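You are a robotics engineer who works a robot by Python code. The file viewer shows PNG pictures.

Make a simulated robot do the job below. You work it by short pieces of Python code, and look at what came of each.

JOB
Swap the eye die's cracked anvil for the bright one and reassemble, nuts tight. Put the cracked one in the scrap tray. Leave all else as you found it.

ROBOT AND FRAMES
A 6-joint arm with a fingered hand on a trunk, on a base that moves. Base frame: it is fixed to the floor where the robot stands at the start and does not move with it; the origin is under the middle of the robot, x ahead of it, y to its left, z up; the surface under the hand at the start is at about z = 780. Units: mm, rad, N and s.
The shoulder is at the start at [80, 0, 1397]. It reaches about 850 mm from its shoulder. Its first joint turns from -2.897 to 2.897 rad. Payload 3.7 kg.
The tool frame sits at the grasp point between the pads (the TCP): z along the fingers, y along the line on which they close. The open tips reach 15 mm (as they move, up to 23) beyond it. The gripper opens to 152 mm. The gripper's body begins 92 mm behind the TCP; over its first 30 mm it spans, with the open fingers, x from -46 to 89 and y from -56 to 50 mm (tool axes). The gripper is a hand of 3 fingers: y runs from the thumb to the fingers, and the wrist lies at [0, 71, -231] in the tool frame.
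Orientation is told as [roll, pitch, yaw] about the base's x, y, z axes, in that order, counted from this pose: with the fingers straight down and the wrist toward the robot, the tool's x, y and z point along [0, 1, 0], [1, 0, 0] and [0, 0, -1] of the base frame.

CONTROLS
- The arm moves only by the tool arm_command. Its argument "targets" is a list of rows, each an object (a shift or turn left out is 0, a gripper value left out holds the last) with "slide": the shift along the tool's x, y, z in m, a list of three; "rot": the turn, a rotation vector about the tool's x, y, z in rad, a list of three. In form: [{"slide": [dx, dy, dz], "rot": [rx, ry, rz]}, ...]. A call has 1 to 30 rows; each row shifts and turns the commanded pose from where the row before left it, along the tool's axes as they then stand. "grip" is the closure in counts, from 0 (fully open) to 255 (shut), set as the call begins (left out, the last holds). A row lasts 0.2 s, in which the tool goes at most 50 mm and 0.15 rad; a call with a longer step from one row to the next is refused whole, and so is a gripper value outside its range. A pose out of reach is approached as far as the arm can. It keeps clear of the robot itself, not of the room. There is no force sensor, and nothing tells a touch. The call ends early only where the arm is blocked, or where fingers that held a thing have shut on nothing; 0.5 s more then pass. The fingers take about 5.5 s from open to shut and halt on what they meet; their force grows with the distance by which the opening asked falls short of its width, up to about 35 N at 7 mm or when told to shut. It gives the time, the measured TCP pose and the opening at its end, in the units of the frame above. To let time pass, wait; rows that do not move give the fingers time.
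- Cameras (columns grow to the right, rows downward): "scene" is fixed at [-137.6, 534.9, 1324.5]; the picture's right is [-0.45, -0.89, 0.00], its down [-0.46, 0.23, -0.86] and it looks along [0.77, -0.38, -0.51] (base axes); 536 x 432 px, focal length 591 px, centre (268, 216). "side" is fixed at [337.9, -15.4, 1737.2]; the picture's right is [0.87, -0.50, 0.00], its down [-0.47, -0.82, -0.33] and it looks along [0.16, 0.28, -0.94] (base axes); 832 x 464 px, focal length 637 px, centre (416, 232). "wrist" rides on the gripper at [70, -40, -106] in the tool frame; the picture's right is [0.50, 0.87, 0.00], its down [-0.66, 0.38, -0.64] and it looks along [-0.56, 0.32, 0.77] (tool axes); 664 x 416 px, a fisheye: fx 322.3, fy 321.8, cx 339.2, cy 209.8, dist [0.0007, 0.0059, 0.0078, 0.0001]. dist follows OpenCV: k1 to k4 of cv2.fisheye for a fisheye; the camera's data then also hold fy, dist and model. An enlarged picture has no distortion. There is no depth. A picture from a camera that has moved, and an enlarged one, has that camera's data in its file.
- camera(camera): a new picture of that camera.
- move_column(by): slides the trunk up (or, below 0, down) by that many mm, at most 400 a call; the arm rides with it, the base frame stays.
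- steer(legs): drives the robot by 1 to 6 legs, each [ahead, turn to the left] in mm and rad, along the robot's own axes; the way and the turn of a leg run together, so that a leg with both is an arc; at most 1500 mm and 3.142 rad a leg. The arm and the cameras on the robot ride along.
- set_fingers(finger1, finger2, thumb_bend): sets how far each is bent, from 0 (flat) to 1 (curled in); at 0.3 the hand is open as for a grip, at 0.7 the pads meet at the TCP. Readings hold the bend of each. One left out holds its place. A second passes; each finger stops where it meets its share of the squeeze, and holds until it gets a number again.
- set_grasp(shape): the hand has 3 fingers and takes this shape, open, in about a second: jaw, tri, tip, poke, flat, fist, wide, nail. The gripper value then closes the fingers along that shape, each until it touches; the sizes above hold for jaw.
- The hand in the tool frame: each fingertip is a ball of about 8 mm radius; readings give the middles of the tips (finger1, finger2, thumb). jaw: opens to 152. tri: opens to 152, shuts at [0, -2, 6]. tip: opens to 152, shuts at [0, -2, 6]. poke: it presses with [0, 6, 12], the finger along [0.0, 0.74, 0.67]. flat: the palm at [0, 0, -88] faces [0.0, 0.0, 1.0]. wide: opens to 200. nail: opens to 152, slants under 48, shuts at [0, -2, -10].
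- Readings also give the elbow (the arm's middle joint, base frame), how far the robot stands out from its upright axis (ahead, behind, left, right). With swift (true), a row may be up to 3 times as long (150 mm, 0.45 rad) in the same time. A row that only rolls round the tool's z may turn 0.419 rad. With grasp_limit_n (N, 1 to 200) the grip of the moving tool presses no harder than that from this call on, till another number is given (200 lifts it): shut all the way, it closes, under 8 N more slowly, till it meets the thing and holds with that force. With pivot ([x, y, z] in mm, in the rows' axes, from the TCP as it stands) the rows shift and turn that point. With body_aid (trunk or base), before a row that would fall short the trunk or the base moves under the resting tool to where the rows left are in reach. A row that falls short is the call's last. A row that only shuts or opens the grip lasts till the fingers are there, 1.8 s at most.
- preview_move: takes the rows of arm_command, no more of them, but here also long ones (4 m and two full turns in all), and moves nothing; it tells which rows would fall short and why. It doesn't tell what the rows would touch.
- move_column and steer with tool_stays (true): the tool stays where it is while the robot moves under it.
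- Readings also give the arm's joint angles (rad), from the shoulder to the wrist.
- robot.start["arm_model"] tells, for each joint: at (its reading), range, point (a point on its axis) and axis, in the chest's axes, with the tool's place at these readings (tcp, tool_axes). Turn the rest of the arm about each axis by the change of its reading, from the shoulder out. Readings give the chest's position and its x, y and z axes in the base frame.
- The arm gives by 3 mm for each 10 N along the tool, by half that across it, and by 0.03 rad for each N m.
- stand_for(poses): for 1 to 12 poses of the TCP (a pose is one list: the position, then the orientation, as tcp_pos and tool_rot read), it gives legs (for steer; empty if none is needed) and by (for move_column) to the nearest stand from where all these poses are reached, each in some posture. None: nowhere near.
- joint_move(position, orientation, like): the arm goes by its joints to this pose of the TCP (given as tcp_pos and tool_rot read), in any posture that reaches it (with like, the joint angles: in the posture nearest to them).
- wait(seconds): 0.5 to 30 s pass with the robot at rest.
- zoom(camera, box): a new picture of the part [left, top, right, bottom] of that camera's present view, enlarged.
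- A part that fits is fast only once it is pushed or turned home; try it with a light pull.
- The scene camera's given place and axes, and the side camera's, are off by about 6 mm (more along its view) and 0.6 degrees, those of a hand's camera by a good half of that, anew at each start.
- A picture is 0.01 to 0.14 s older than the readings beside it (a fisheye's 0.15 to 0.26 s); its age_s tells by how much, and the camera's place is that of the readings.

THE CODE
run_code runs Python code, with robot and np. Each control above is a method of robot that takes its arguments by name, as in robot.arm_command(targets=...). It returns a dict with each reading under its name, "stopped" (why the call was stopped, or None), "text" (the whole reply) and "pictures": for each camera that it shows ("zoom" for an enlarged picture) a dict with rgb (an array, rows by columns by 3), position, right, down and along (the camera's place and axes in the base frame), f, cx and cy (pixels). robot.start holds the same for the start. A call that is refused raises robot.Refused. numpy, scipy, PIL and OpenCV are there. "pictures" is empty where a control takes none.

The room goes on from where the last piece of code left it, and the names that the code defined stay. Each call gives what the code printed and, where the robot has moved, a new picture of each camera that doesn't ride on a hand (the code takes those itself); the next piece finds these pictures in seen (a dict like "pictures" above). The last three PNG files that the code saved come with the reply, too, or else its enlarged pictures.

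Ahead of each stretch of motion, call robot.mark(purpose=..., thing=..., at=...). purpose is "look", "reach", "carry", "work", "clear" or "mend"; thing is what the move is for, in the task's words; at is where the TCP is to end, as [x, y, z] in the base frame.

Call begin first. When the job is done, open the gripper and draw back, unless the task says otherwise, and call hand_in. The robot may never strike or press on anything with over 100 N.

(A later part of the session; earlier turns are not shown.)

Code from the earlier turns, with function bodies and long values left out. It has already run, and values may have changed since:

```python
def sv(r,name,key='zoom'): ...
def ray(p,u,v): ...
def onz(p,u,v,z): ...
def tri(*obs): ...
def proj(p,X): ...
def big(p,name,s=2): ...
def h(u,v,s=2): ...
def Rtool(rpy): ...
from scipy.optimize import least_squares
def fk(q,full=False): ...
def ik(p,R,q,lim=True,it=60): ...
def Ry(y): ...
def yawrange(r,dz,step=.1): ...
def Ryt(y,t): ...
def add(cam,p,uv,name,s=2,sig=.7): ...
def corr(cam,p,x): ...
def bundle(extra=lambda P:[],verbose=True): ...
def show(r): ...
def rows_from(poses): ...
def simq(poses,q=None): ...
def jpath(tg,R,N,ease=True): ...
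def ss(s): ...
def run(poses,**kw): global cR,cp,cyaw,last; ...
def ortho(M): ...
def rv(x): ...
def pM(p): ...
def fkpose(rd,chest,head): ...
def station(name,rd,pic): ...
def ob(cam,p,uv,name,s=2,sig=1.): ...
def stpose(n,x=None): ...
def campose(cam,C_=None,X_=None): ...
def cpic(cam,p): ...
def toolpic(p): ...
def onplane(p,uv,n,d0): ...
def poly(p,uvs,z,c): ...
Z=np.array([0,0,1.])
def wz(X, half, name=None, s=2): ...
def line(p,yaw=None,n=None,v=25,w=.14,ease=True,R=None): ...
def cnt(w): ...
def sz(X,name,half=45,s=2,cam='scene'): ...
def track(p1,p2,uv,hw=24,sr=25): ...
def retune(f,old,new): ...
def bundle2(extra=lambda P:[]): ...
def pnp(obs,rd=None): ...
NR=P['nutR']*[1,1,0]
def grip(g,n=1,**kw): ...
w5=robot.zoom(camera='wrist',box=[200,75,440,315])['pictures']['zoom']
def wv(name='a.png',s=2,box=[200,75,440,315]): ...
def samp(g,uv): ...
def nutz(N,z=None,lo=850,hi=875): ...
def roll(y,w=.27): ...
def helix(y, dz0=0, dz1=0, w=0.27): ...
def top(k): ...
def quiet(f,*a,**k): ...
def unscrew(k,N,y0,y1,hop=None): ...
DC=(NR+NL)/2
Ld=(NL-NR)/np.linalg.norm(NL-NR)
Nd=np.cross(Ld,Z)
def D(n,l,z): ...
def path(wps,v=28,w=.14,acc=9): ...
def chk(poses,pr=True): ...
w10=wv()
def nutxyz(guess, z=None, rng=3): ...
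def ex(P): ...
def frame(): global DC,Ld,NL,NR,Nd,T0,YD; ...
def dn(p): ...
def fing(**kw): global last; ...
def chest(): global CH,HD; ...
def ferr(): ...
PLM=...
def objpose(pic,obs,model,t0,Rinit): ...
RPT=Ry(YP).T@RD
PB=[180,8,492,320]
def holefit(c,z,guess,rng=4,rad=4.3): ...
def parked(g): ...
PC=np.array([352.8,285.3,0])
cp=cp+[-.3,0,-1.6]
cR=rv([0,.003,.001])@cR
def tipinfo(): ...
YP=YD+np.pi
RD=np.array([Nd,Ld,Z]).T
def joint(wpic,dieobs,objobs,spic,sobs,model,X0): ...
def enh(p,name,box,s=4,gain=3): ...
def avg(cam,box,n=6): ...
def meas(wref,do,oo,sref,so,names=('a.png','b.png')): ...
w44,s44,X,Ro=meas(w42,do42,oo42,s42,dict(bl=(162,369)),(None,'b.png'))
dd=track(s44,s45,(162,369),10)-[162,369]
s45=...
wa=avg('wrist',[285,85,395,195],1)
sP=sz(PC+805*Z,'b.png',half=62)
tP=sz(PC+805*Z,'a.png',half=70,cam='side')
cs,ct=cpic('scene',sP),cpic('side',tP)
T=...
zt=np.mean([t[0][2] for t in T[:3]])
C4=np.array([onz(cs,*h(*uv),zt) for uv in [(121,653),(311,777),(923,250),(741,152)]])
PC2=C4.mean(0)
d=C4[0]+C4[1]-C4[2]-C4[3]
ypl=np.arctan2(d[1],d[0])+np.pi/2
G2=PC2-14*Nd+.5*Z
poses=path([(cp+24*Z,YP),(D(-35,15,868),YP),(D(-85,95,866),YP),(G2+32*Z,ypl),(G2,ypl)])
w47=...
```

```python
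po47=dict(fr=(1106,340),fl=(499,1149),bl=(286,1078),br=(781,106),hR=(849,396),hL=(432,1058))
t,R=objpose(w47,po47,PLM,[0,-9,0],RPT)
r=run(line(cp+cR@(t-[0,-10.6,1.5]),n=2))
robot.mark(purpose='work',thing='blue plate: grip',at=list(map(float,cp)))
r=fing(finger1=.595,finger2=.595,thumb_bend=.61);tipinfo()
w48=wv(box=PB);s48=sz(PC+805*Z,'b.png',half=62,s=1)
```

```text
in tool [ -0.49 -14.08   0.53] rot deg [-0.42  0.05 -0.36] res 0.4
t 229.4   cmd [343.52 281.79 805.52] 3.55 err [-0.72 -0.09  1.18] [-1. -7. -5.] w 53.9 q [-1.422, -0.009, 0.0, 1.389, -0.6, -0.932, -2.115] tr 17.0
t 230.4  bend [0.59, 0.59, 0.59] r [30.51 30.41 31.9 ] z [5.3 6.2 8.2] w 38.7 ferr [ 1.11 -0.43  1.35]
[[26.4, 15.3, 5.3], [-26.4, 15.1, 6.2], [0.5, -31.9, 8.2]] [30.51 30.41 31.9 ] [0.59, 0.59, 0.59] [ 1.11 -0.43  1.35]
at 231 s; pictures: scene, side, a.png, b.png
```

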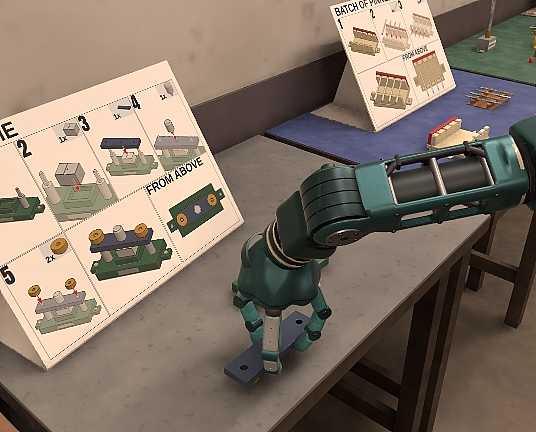

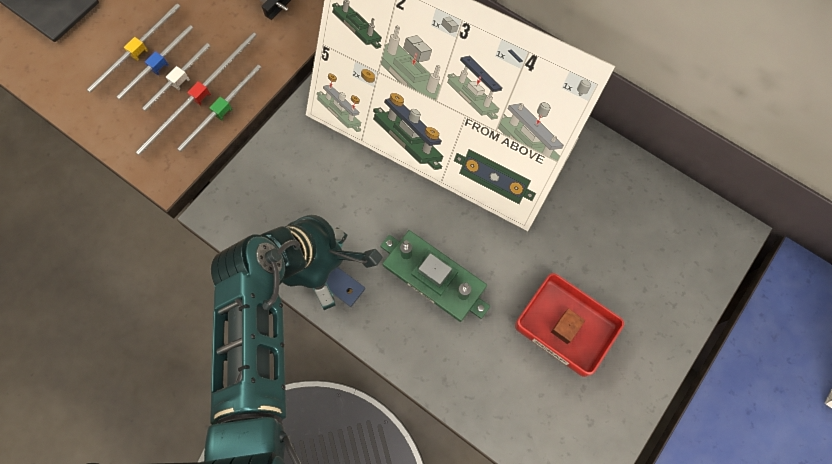

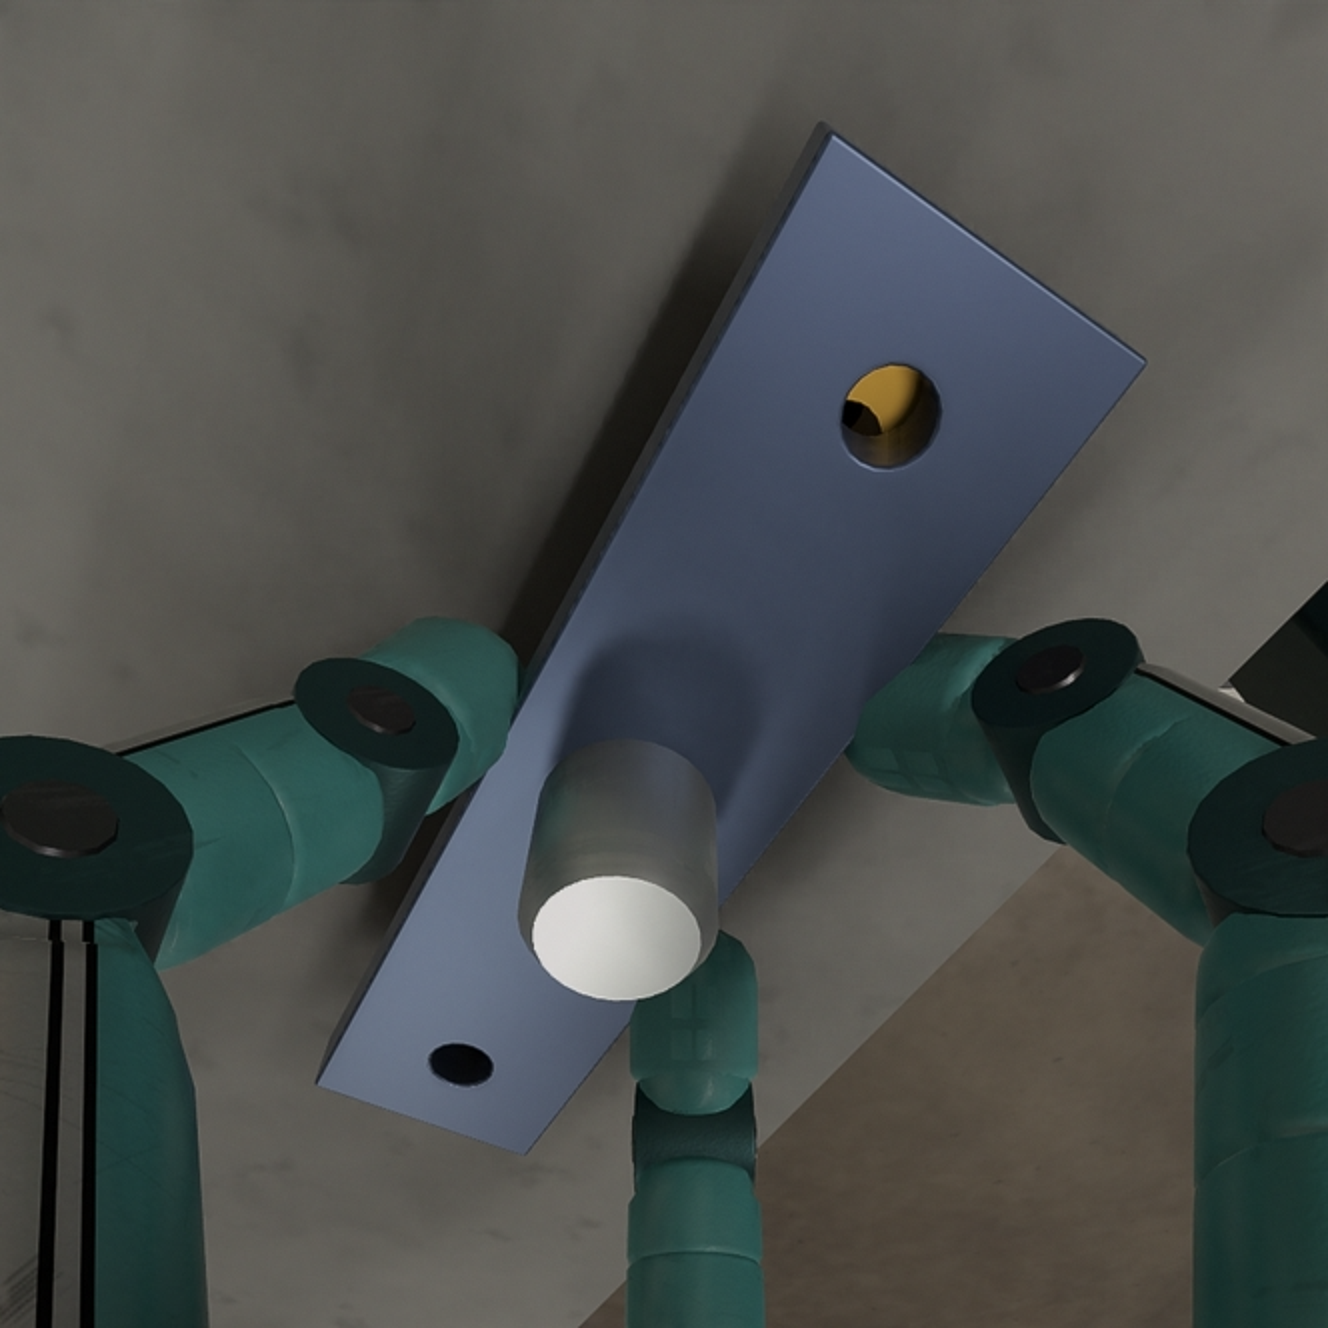

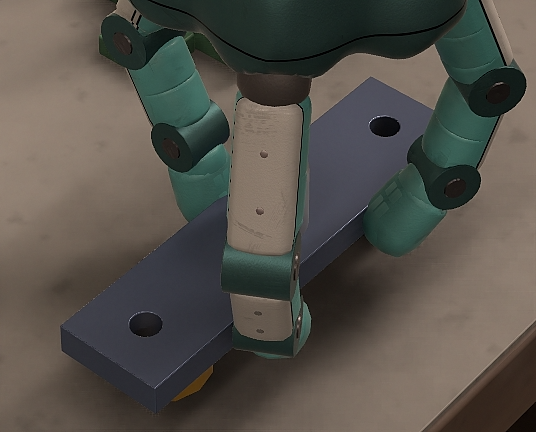

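```python
po48=dict(fr=(1147,362),fl=(527,1156),bl=(315,1083),br=(832,133),hR=(891,416),hL=(461,1064))
t,R=objpose(w48,po48,PLM,[0,-9,0],RPT)
HP=DC+864.5*Z-Ry(YP)@t+.7*Ld
robot.mark(purpose='carry',thing='blue plate with the punch',at=list(map(float,HP-26*Z)))
poses=path([(cp+18*Z,YP),(D(-85,90,862),YP),(D(-40,15,878),YP),(HP+8*Z-1*Nd,YP),(HP,YP)],v=24,acc=6)
if chk(poses):
    r=run(poses);tipinfo();w49=wv(box=[175,0,495,320]);s49=sz(DC+855*Z,'b.png',half=55);w49b=wv('c.png',box=[360,45,440,125],s=1)
```

```text
in tool [ 0.03 -9.55  0.78] rot deg [-1.04  0.03 -0.28] res 1.1
[-109.6   140.76  808.56   -2.73] [ 1.41 -0.94 -2.13  0.  ]
[-109.6   140.76  816.87   -2.74] [ 1.45 -0.97 -2.15  0.  ]
[-108.56  138.48  829.87   -2.74] [ 1.51 -1.01 -2.19  0.  ]
[-102.63  125.76  842.36   -2.74] [ 1.58 -1.02 -2.27  0.  ]
[-94.24 108.26 853.54  -2.74] [ 1.64 -1.03 -2.37  0.01]
[-84.84  89.71 862.11  -2.74] [ 1.69 -1.03 -2.46  0.01]
[-75.46  70.09 867.92  -2.74] [ 1.72 -1.02 -2.56  0.01]
[-66.17  50.38 872.44  -2.74] [ 1.73 -1.01 -2.66  0.01]
[-56.64  33.05 875.73  -2.74] [ 1.74 -1.   -2.75  0.  ]
[-46.03  19.44 877.7   -2.74] [ 1.73 -0.99 -2.82  0.  ]
[-33.53  11.73 877.8   -2.74] [ 1.7  -0.98 -2.86  0.  ]
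[-22.66   6.44 876.77  -2.74] [ 1.66 -0.97 -2.89  0.  ]
[-14.22   2.43 875.17  -2.74] [ 1.63 -0.96 -2.91  0.  ]
[-10.04   0.58 871.05  -2.74] [ 1.6  -0.94 -2.92  0.  ]
[ -9.62   0.64 866.86  -2.74] [ 1.58 -0.93 -2.91  0.  ]
[ -9.55   0.73 865.28  -2.74] [ 1.58 -0.92 -2.91  0.  ]
16 rows ok q4min 1.41 q6min -1.03 |q7| 2.92
t 234.0   cmd [490.74 192.65 865.28] 3.548 err [0.46 0.15 1.02] [-4. -2. -2.] w 38.5 q [-0.838, 0.03, 0.0, 1.578, -0.155, -0.922, -2.904] tr 17.0
[[26.4, 15.3, 5.3], [-27.0, 15.3, 6.4], [0.5, -31.9, 8.2]] [30.51 31.03 31.9 ] [0.59, 0.58, 0.59] [-0.06  0.12  1.53]
at 234 s; pictures: scene, side, a.png, b.png, c.png
```

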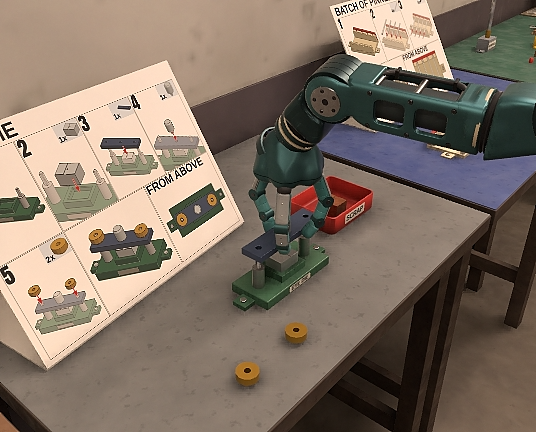

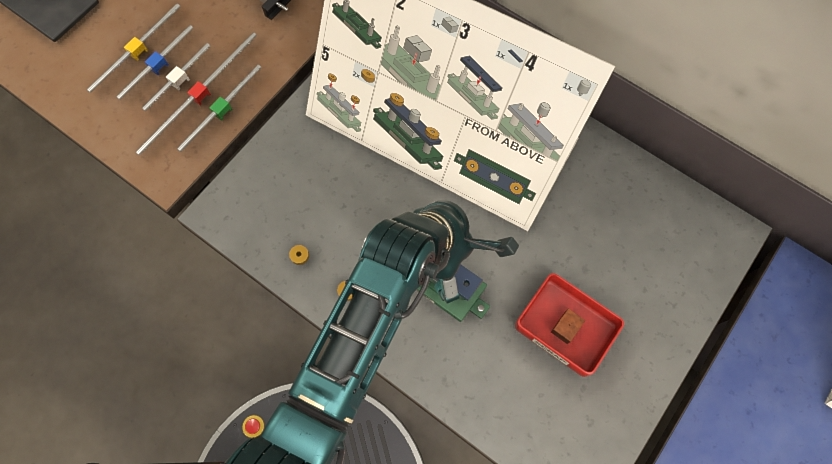

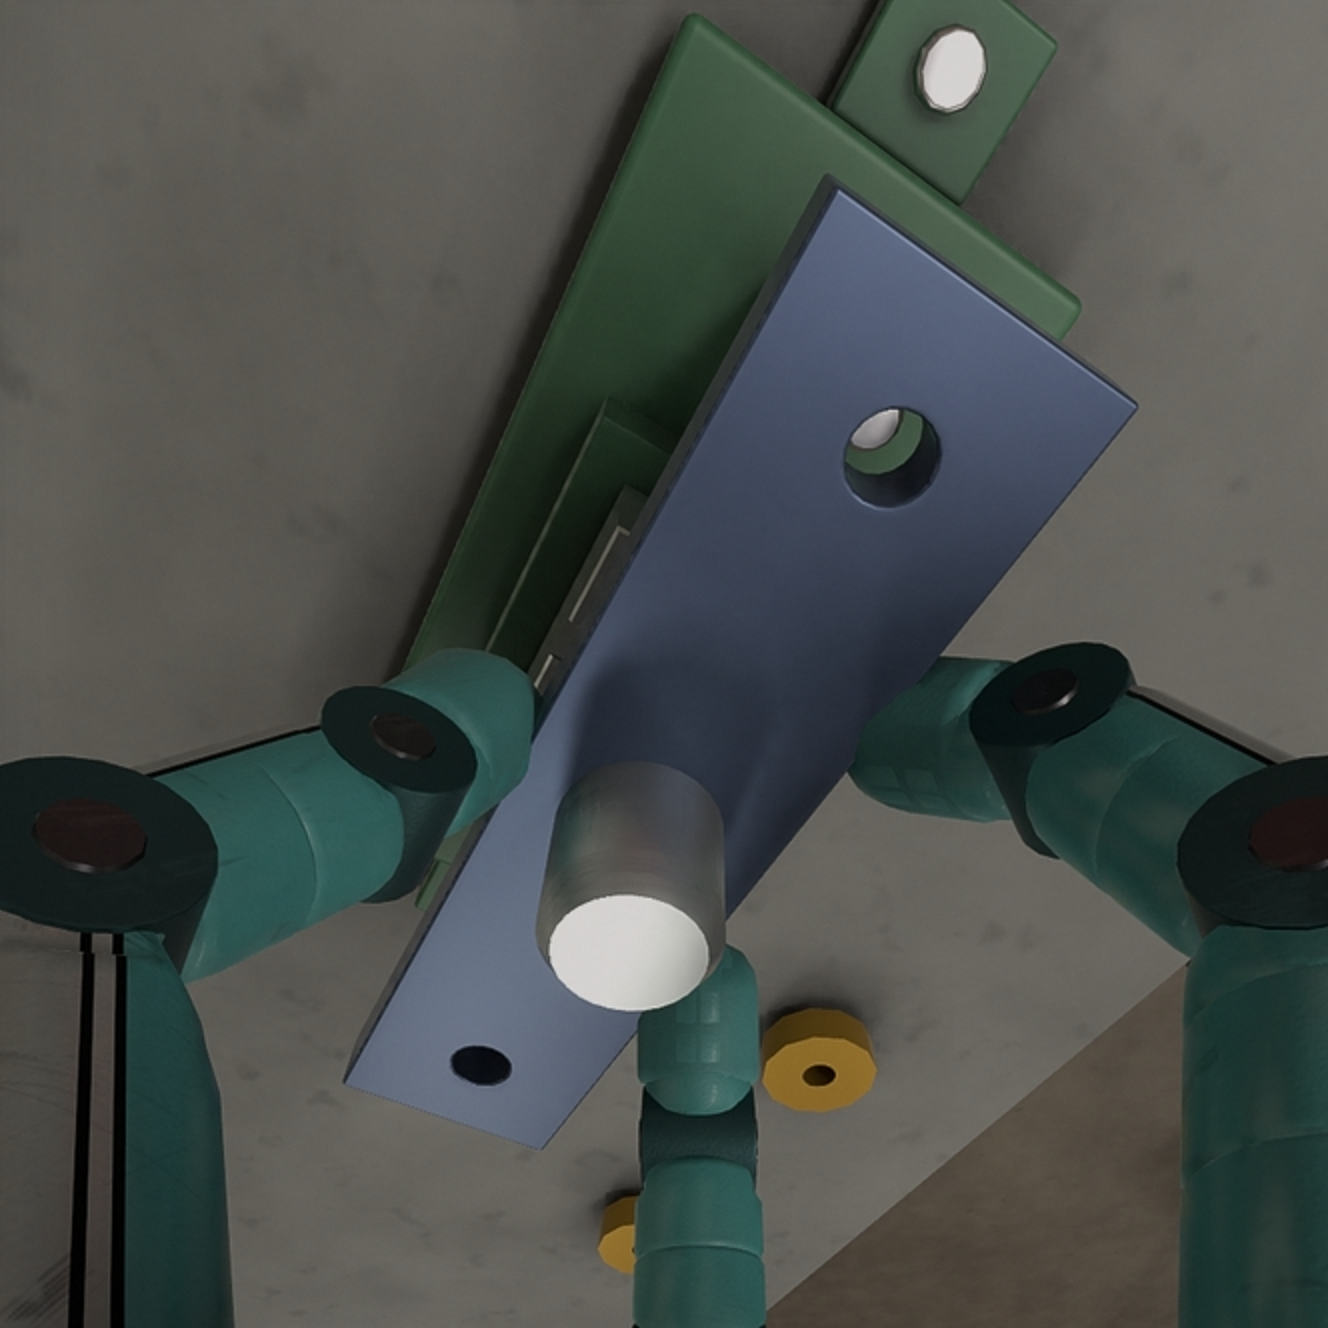

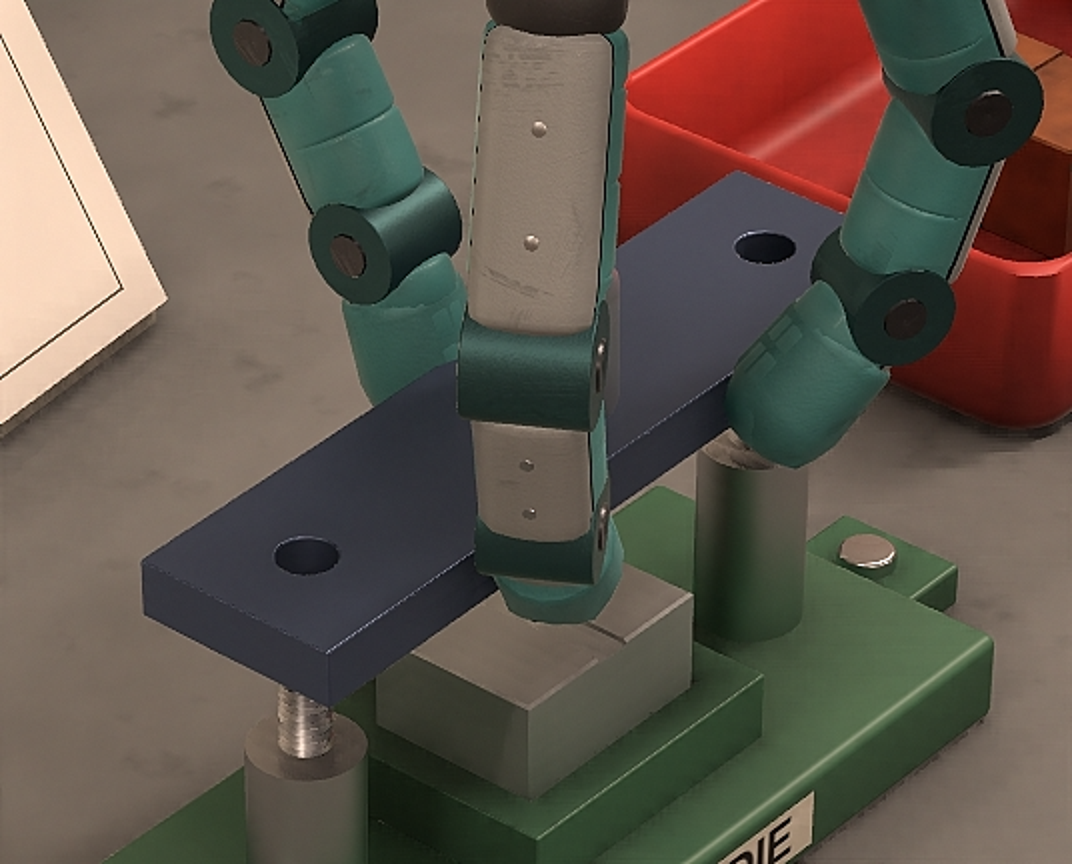

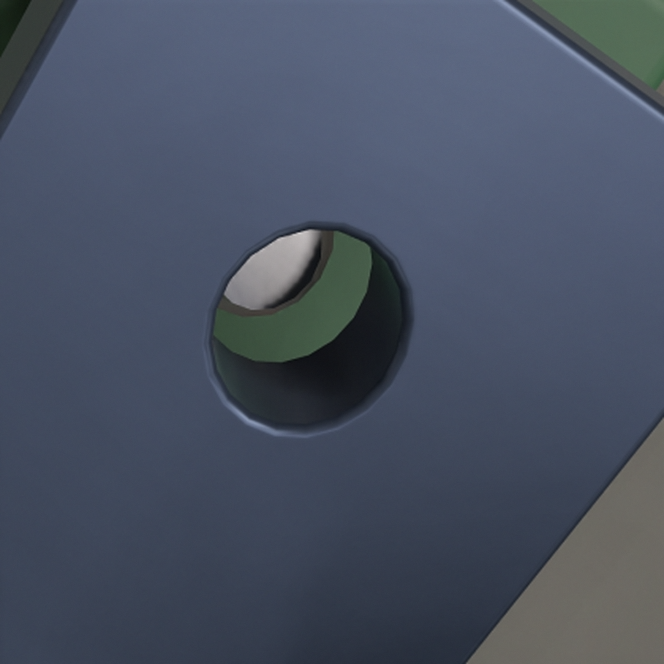

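```python
def conv(p1,uv,p2):
    x=(uv[0]-p1['cx'])/p1['f'];y=(uv[1]-p1['cy'])/p1['f'];return (np.array([p2['cx']+x*p2['f'],p2['cy']+y*p2['f']])+.5)*2-.5
# stud top centre from its visible rim
tp=toolpic(w49b);E=np.array([onplane(tp,uv,[0,0,1],13.5)[:2] for uv in [(322,232),(321,258),(308,283),(292,300),(270,309),(246,310),(227,296)]])
s=least_squares(lambda c:np.linalg.norm(E-c,axis=1)-3,[54,-9.5]);print(s.x,s.fun)
uvS=(proj(toolpic(w49),np.r_[s.x,13.5])[0]+.5)*2-.5;print(uvS)
po49=dict(fr=(1139,407),fl=(542,1151),bl=(342,1082),br=(839,189),hR=(893,457),hL=(481,1065))
X,Ro=joint(w49,dict(studR=uvS,boltR=(952,69),seat_br_b=(609,396)),po49,s49,dict(bl=(142,563),fl=(329,653),br=(738,170),hL=(307,556),hR=(765,247)),PLM,DC+864*Z)
for k in('hL','hR'): print(k,dn(X+Ro@(np.array(PLM[k])-[0,0,10])))
```

```text
[53.47 -9.31] [ 0.01  0.   -0.06  0.01  0.01  0.09 -0.08]
[871.17 419.98]
hand [ -9.37   0.02 864.28] cmd [ -9.55   0.73 865.28] | obj [ -0.6    0.03 862.78] rot(n,l,z) deg [-1.42  0.4  -0.13] res 2.2
hL [ -0.55  53.57 851.45]
hR [ -0.79 -54.   854.11]
at 234 s; pictures: none, as the robot has not moved
```

```python
B=X+Ro@[0,0,-10];dR=rv(RD@np.radians([1.2,-.2,.1]))
R2=dR@cR;p2=B+dR@(cp-B)+.6*Nd+.1*Ld
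poses=[(p2,R2),(p2-2*Z,R2),(p2-5*Z,R2),(p2-8*Z,R2)];chk(poses,False)
r=run(poses);tipinfo();w50=wv(box=[175,0,495,320],s=1);s50=sz(DC+855*Z,'b.png',half=55,s=1);w50b=wv('c.png',box=[360,45,440,125],s=1)
print([track(s49,s50,uv,14)-uv for uv in [(307,556),(765,247)]],[track(w49,w50,po49[k],8)-po49[k] for k in ('fr','bl')])
```

```text
4 rows ok q4min 1.55 q6min -0.91 |q7| 2.93
t 235.2   cmd [491.32 192.7  857.27] 3.549 err [0.78 0.2  1.03] [-1.  1. -6.] w 38.5 q [-0.819, 0.031, 0.0, 1.545, -0.12, -0.883, -2.922] tr 17.0
[[26.4, 15.3, 5.3], [-27.0, 15.3, 6.4], [0.5, -31.9, 8.2]] [30.51 31.03 31.9 ] [0.59, 0.58, 0.59] [0.   0.   1.27]
[array([-4.29, 35.57]), array([-5.97, 47.88])] [array([-0.01, -0.07]), array([-0.16,  0.16])]
at 235 s; pictures: scene, side, a.png, b.png, c.png
```

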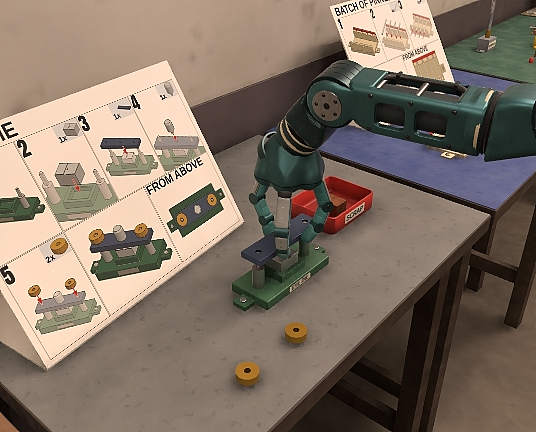

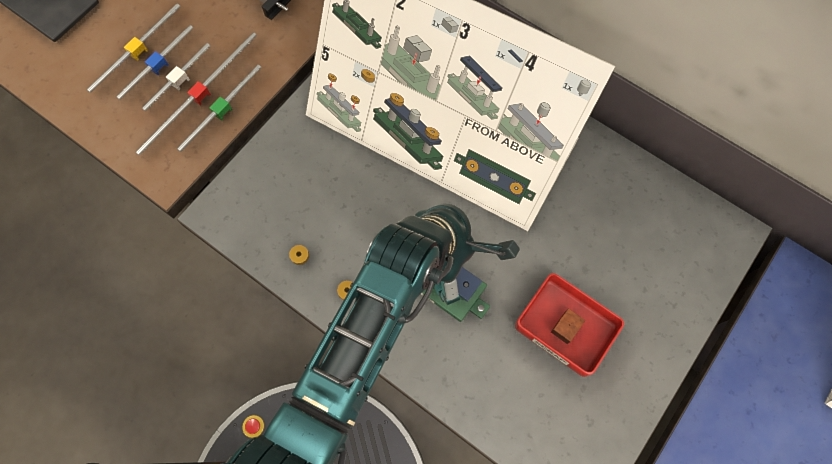

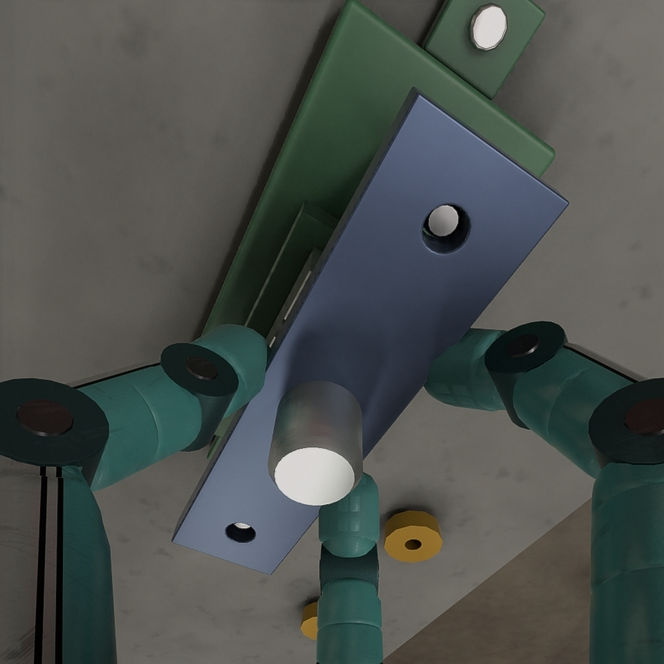

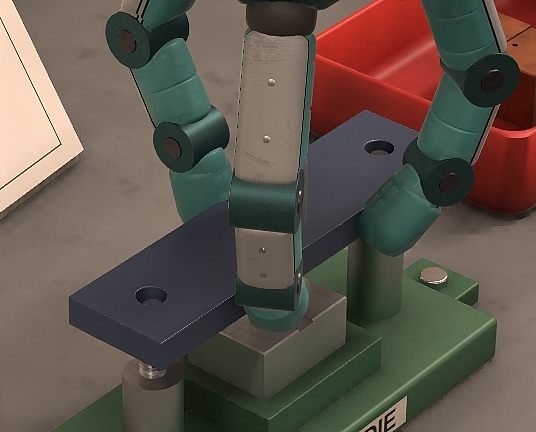

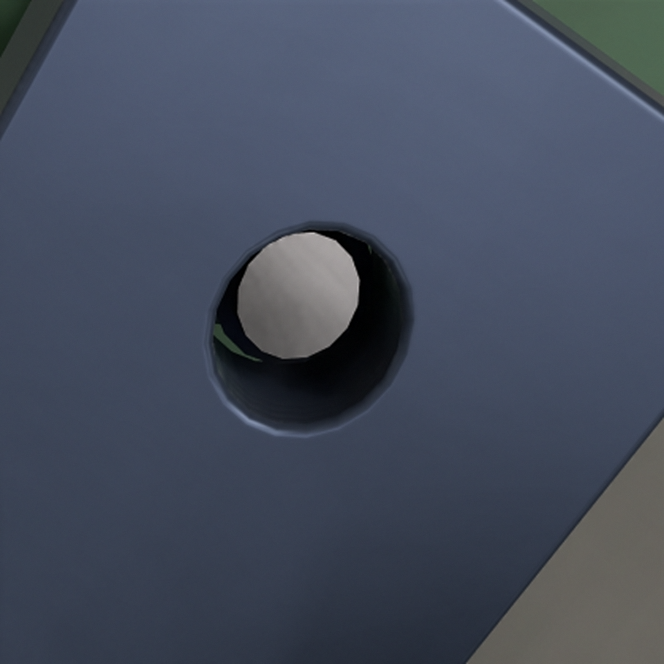

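```python
r=run(line(cp-18.5*Z+.3*Ld-.15*Nd,n=6));tipinfo();w51=wv(box=[175,0,495,320]);s51=sz(DC+840*Z,'b.png',half=55)
```

```text
t 236.6   cmd [491.06 192.92 838.77] 3.549 err [0.24 1.48 1.93] [ 7. -6. -4.] w 38.4 q [-0.834, 0.042, 0.0, 1.466, -0.162, -0.817, -2.887] tr 17.0
[[26.4, 15.3, 5.3], [-27.0, 15.3, 6.4], [0.5, -31.9, 8.2]] [30.51 31.03 31.9 ] [0.59, 0.58, 0.59] [1.11 0.44 2.84]
at 237 s; pictures: scene, side, a.png, b.png
```

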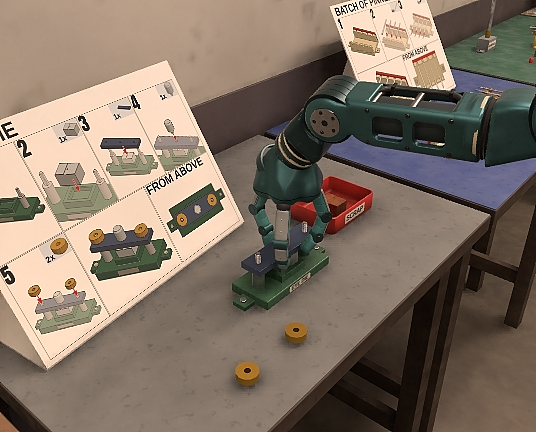

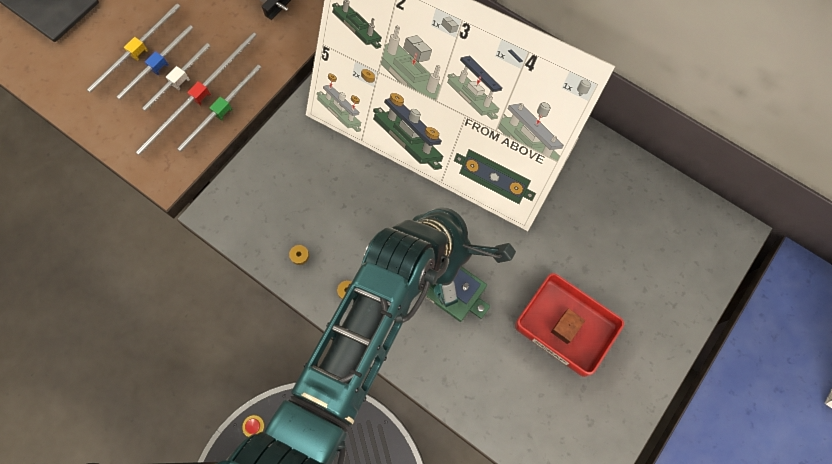

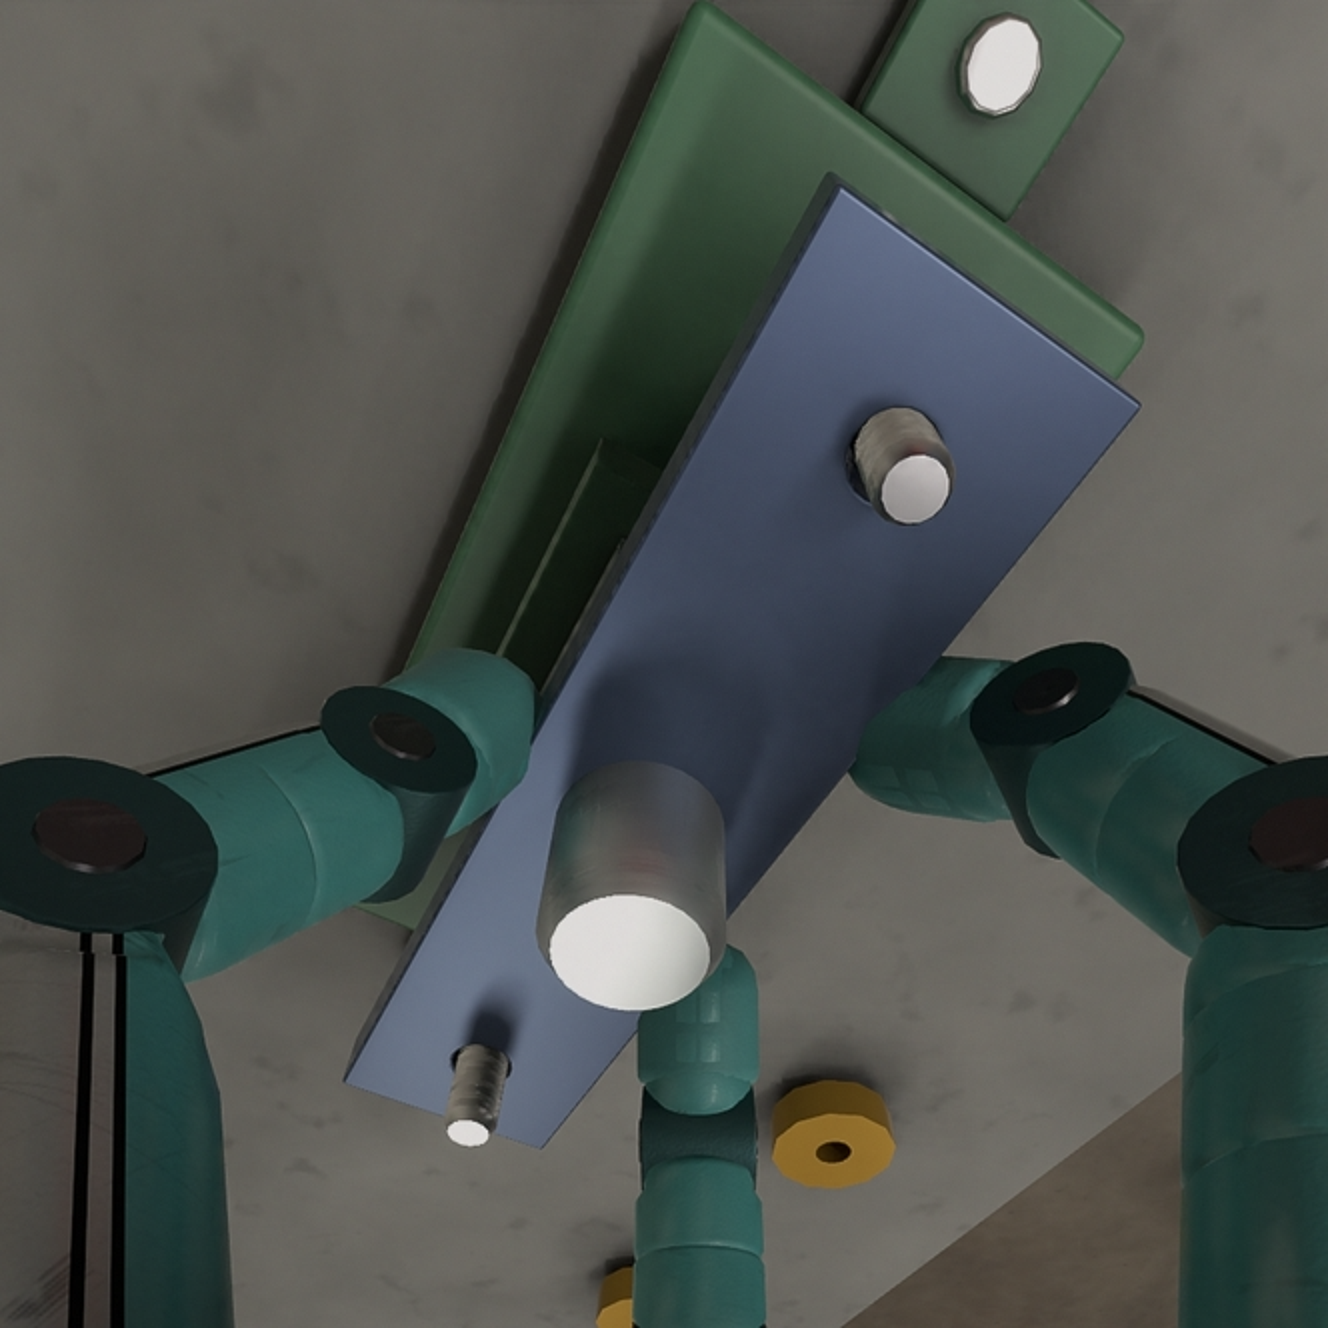

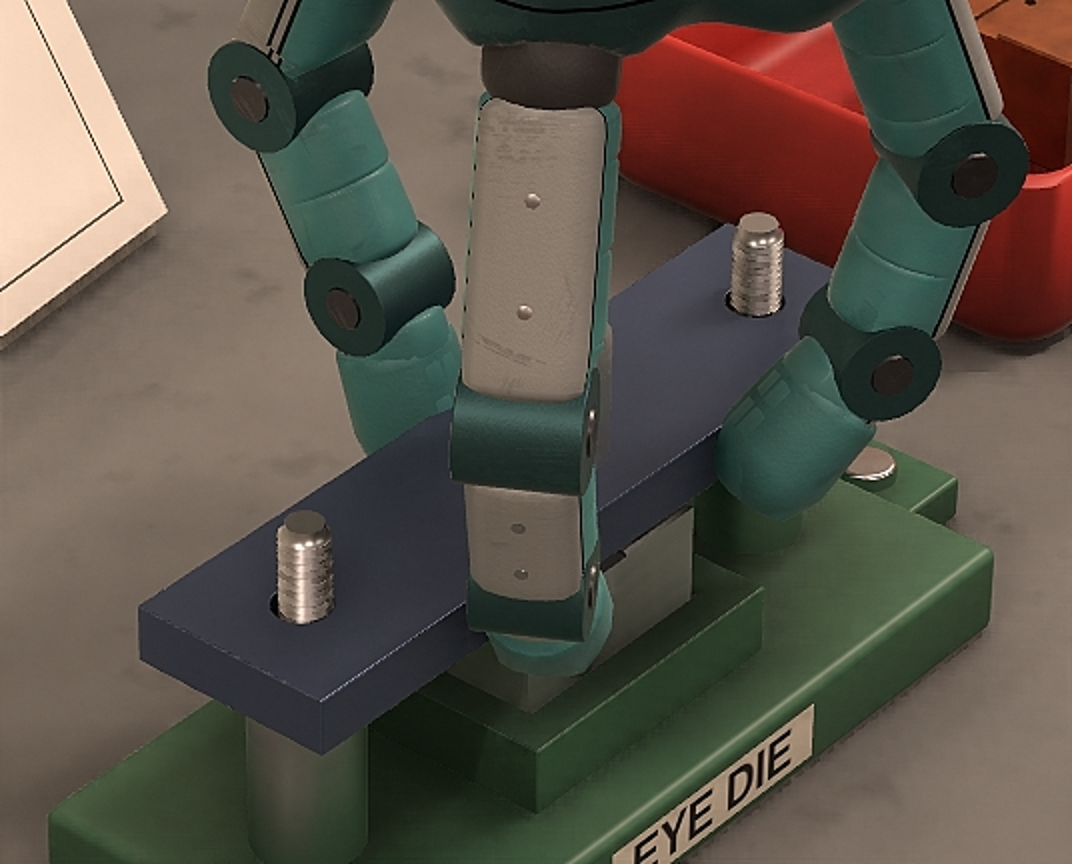

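```python
robot.mark(purpose='clear',thing='blue plate with the punch',at=list(map(float,cp+40*Z)))
r=grip(cnt(64),grasp_limit_n=200);tipinfo()
z_=sz(np.array([371.4,241.8,794.5]),None);XR,s_=holefit(cpic('scene',z_),z_,np.array([371.4,241.8,794.4]));print(XR,s_)
GN=XR+.7*Z
poses=path([(cp+26*Z,YP),(D(-35,15,880),3.25),(D(-85,75,850),2.65),(GN+24*Z,2.43),(GN,2.424)])
if chk(poses):
    # the fingers stay open until they are above the plate, then narrow on the way
    robot.mark(purpose='reach',thing='right nut',at=list(map(float,GN)))
    r=run(poses[:3]);r=run(poses[3:],grip=cnt(42));tipinfo();w52=wv();s52=robot.zoom(camera='scene',box=[228,212,338,314])['pictures']['zoom'];t52=robot.zoom(camera='side',box=[365,225,505,325])['pictures']['zoom'];big(t52,'b.png')
```

```text
t 238.1   cmd [491.06 192.92 838.77] 3.549 err [-0.56  1.18  0.33] [-1. -2. -5.] w 64.7 q [-0.838, 0.045, 0.0, 1.457, -0.169, -0.82, -2.882] tr 17.0
[[36.1, 21.2, 5.9], [-35.8, 21.8, 6.2], [-0.6, -40.2, 6.1]] [41.86 41.92 40.2 ] [0.53, 0.53, 0.53] [-0.1   0.07  0.89]
[371.85 241.4  794.4 ] 49.5
[ -9.14   0.85 843.36  -2.73] [ 1.48 -0.83 -2.9   0.  ]
[ -9.14   0.85 855.87  -2.73] [ 1.53 -0.88 -2.91  0.  ]
[-14.12   3.45 872.11  -2.79] [ 1.61 -0.96 -2.81  0.  ]
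[-25.5    9.57 878.16  -2.93] [ 1.66 -1.04 -2.61  0.  ]
[-37.23  16.49 879.89  -3.06] [ 1.68 -1.12 -2.41  0.  ]
[-48.85  27.54 876.74   3.09] [ 1.67 -1.2  -2.21  0.  ]
[-60.11  41.3  870.95   2.96] [ 1.63 -1.3  -2.01  0.  ]
[-71.02  56.06 863.38   2.83] [ 1.58 -1.4  -1.83  0.  ]
[-81.4   70.38 854.09   2.7 ] [ 1.51 -1.49 -1.65  0.  ]
[-90.69  81.85 842.15   2.57] [ 1.43 -1.56 -1.48  0.  ]
[-97.9   90.51 827.95   2.46] [ 1.33 -1.6  -1.33  0.  ]
[-99.52  92.47 814.11   2.43] [ 1.25 -1.58 -1.26  0.  ]
[-99.52  92.47 803.81   2.42] [ 1.19 -1.54 -1.23  0.  ]
[-99.52  92.47 797.48   2.42] [ 1.15 -1.52 -1.21  0.  ]
[-99.52  92.47 795.1    2.42] [ 1.14 -1.51 -1.21  0.  ]
15 rows ok q4min 1.14 q6min -1.60 |q7| 2.91
t 239.2   cmd [485.46 193.34 872.11] 3.488 err [-0.16 -0.34  1.89] [-1. -8. -2.] w 64.5 q [-0.862, 0.019, 0.0, 1.614, -0.218, -0.96, -2.806] tr 17.0
t 241.9   cmd [371.85 241.4  795.1 ] 2.424 err [-0.25  1.    1.2 ] [-1. -0. -1.] w 42.3 q [-1.346, 0.157, 0.0, 1.143, -0.674, -1.517, -1.208] tr 17.0
[[25.1, 15.5, 6.2], [-25.3, 14.4, 5.9], [-0.5, -29.2, 5.6]] [29.5  29.11 29.2 ] [0.59, 0.59, 0.58] [0.58 0.5  1.36]
at 242 s; pictures: scene, side, a.png, b.png
```

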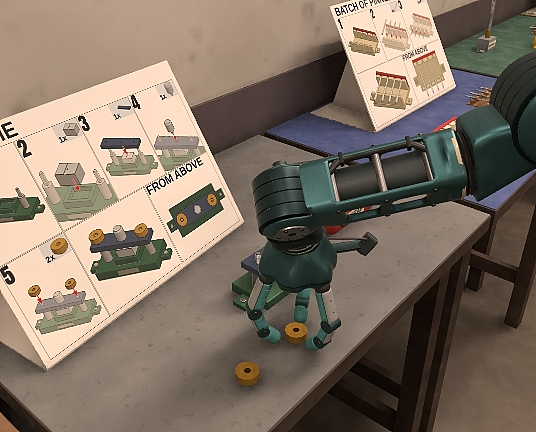

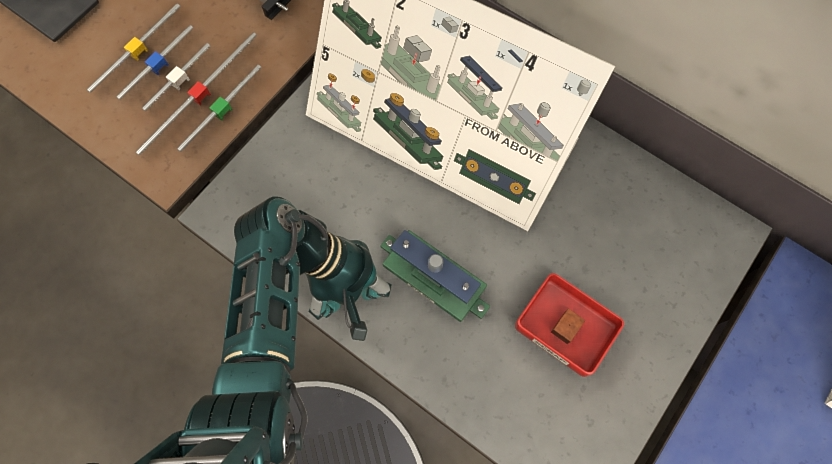

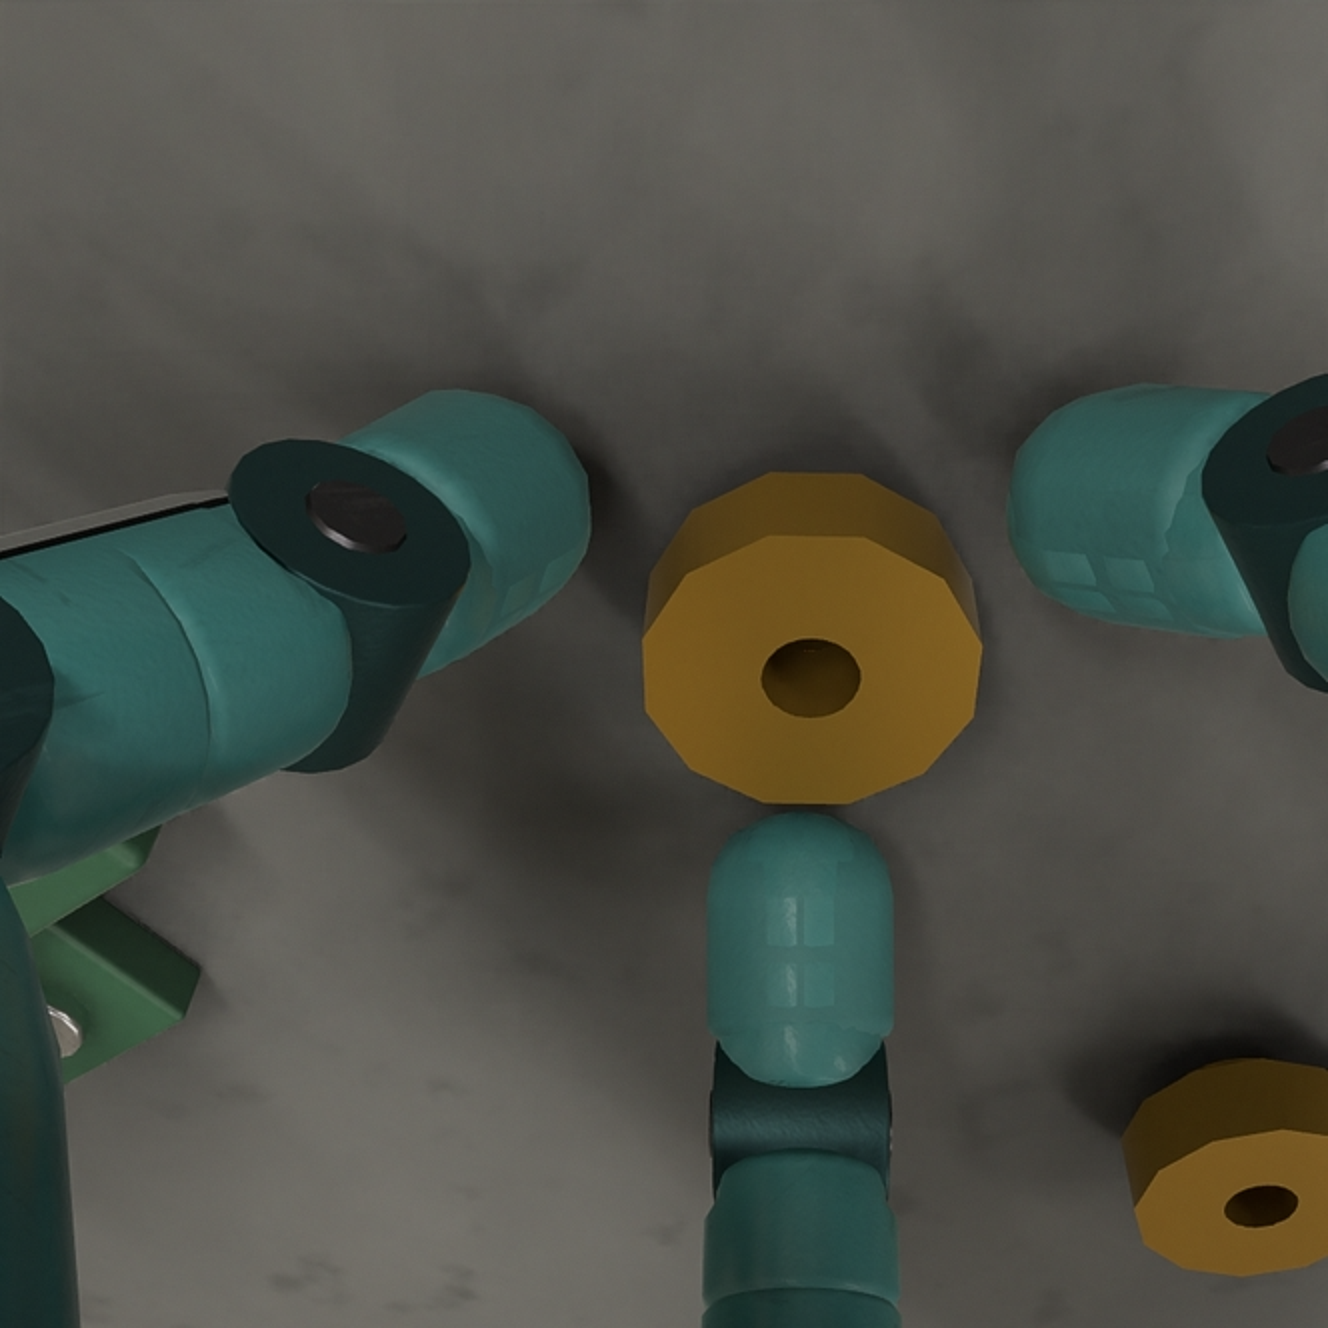

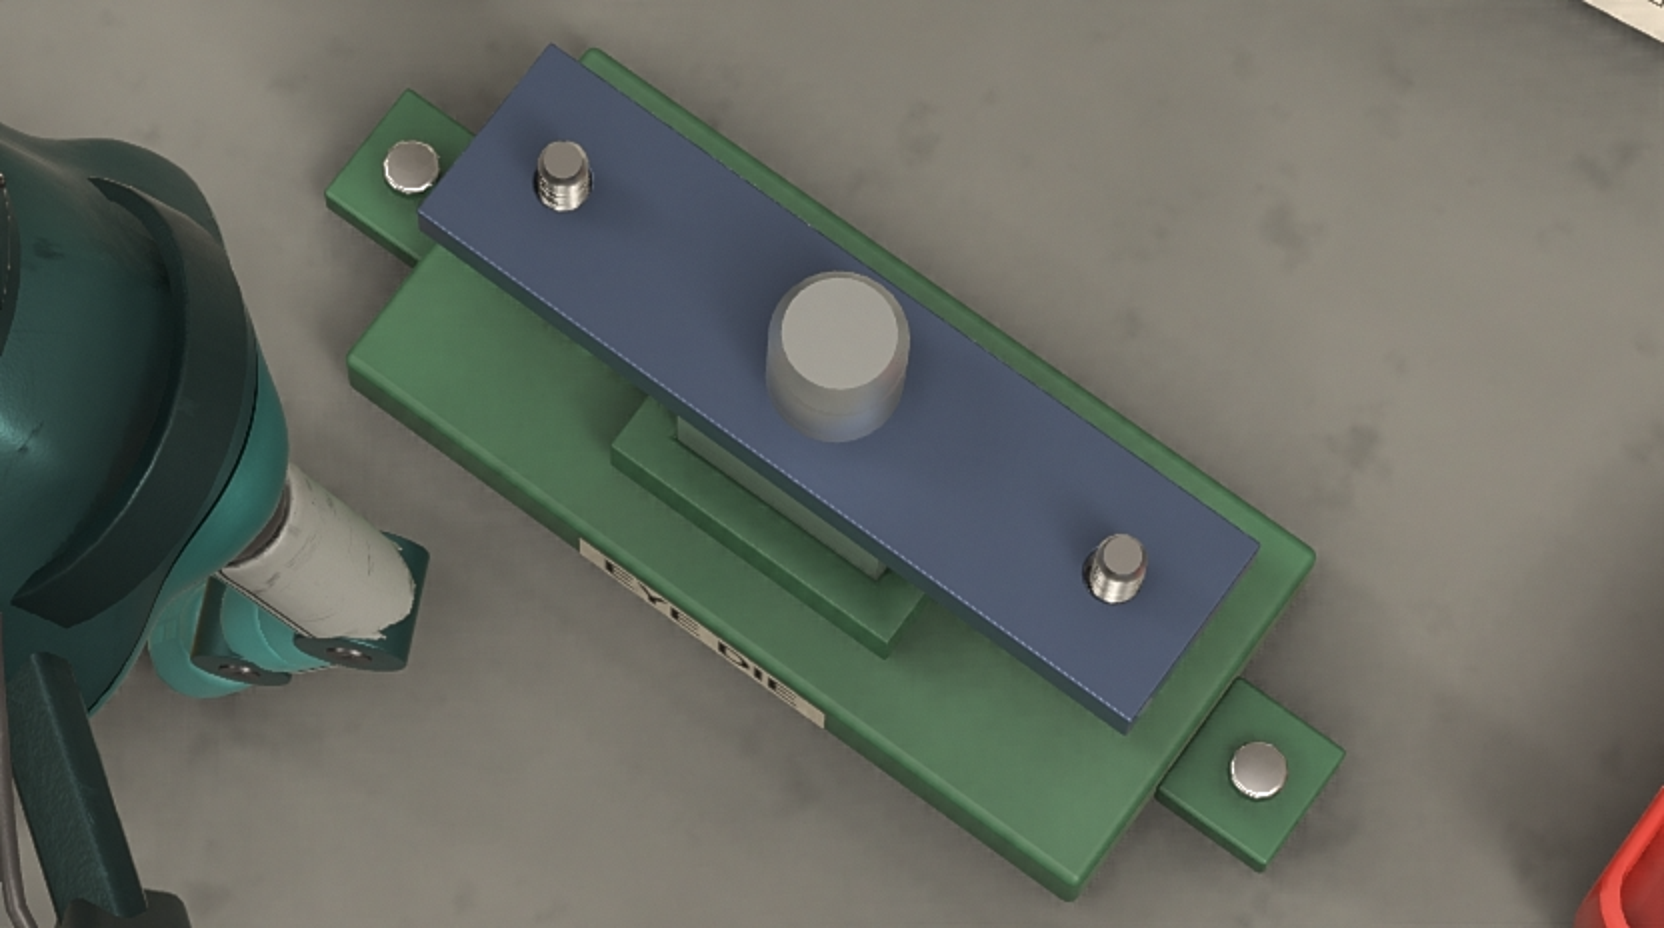

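```python
def nutfit(pic,vs,tilt=False):
    # vs: {index: uv}; vertex i lies at angle -45+30*i deg in the tool frame, seen clockwise in the picture from the upper left
    tp=toolpic(pic)
    def res(x):
        R=rv([x[4],x[5],x[3]])
        return np.r_[np.ravel([proj(tp,x[:3]+R@(15.0*np.array([np.cos(np.radians(-45+30*i)),np.sin(np.radians(-45+30*i)),0])))[0]-h(*uv) for i,uv in vs.items()]),x[4:]/(1 if tilt else .003)]
    s=least_squares(res,np.zeros(6),x_scale=[1,1,1,.01,.01,.01]);print('nut in tool',s.x[:3],np.degrees(s.x[3:]),'res',np.abs(s.fun).max().round(1));return s.x
x=nutfit(w52,dict(enumerate([(764,535),(862,536),(942,575),(983,645),(974,717),(925,773),(849,804),(763,803),(690,769),(646,710),(642,638),(684,573)])))
nutfit(w10,{0:(766,561),1:(862,562),4:(973,741),5:(924,797),6:(848,825),7:(760,824),8:(686,792),9:(640,734)},True)
nutfit(w5,{0:(757,554),1:(853,553),4:(966,730),5:(921,787),6:(848,817),7:(757,817),8:(684,788),9:(638,731)},True)
r=run(line(cp+cR@(x[:3]-[0.2,0.2,.8]),n=2),grip=cnt(36))
robot.mark(purpose='work',thing='right nut: grip',at=list(map(float,cp)))
r=grip(cnt(23));tipinfo();w53=wv()
print(simq([(NR+857*Z,Ry(y)) for y in np.linspace(2.4,-2.61,20)])[-1])
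```

```text
nut in tool [0.86 0.45 2.52] [ 0.91 -0.07  0.04] res 1.3
nut in tool [ 0.44  0.49 -0.45] [1.2  0.35 1.55] res 0.9
nut in tool [-0.04  0.27  1.  ] [0.09 0.76 0.62] res 1.9
t 242.9   cmd [371.22 241.07 793.38] 2.424 err [-0.12  1.43  3.12] [ 1. -3. -1.] w 35.9 q [-1.346, 0.155, 0.0, 1.145, -0.674, -1.517, -1.206] tr 17.0
t 244.0   cmd [371.22 241.07 793.38] 2.424 err [1.18 0.03 1.42] [ 0. -4. -4.] w 26.7 q [-1.347, 0.157, 0.0, 1.138, -0.677, -1.515, -1.204] tr 17.0
[[16.7, 10.0, 5.2], [-17.3, 9.3, 5.0], [0.8, -18.6, 5.1]] [19.47 19.64 18.62] [0.64, 0.64, 0.63] [ 1.19 -0.01  2.08]
[-0.63  0.05  0.    1.52  0.12 -0.88  2.95  0.  ]
at 244 s; pictures: scene, side, a.png
```

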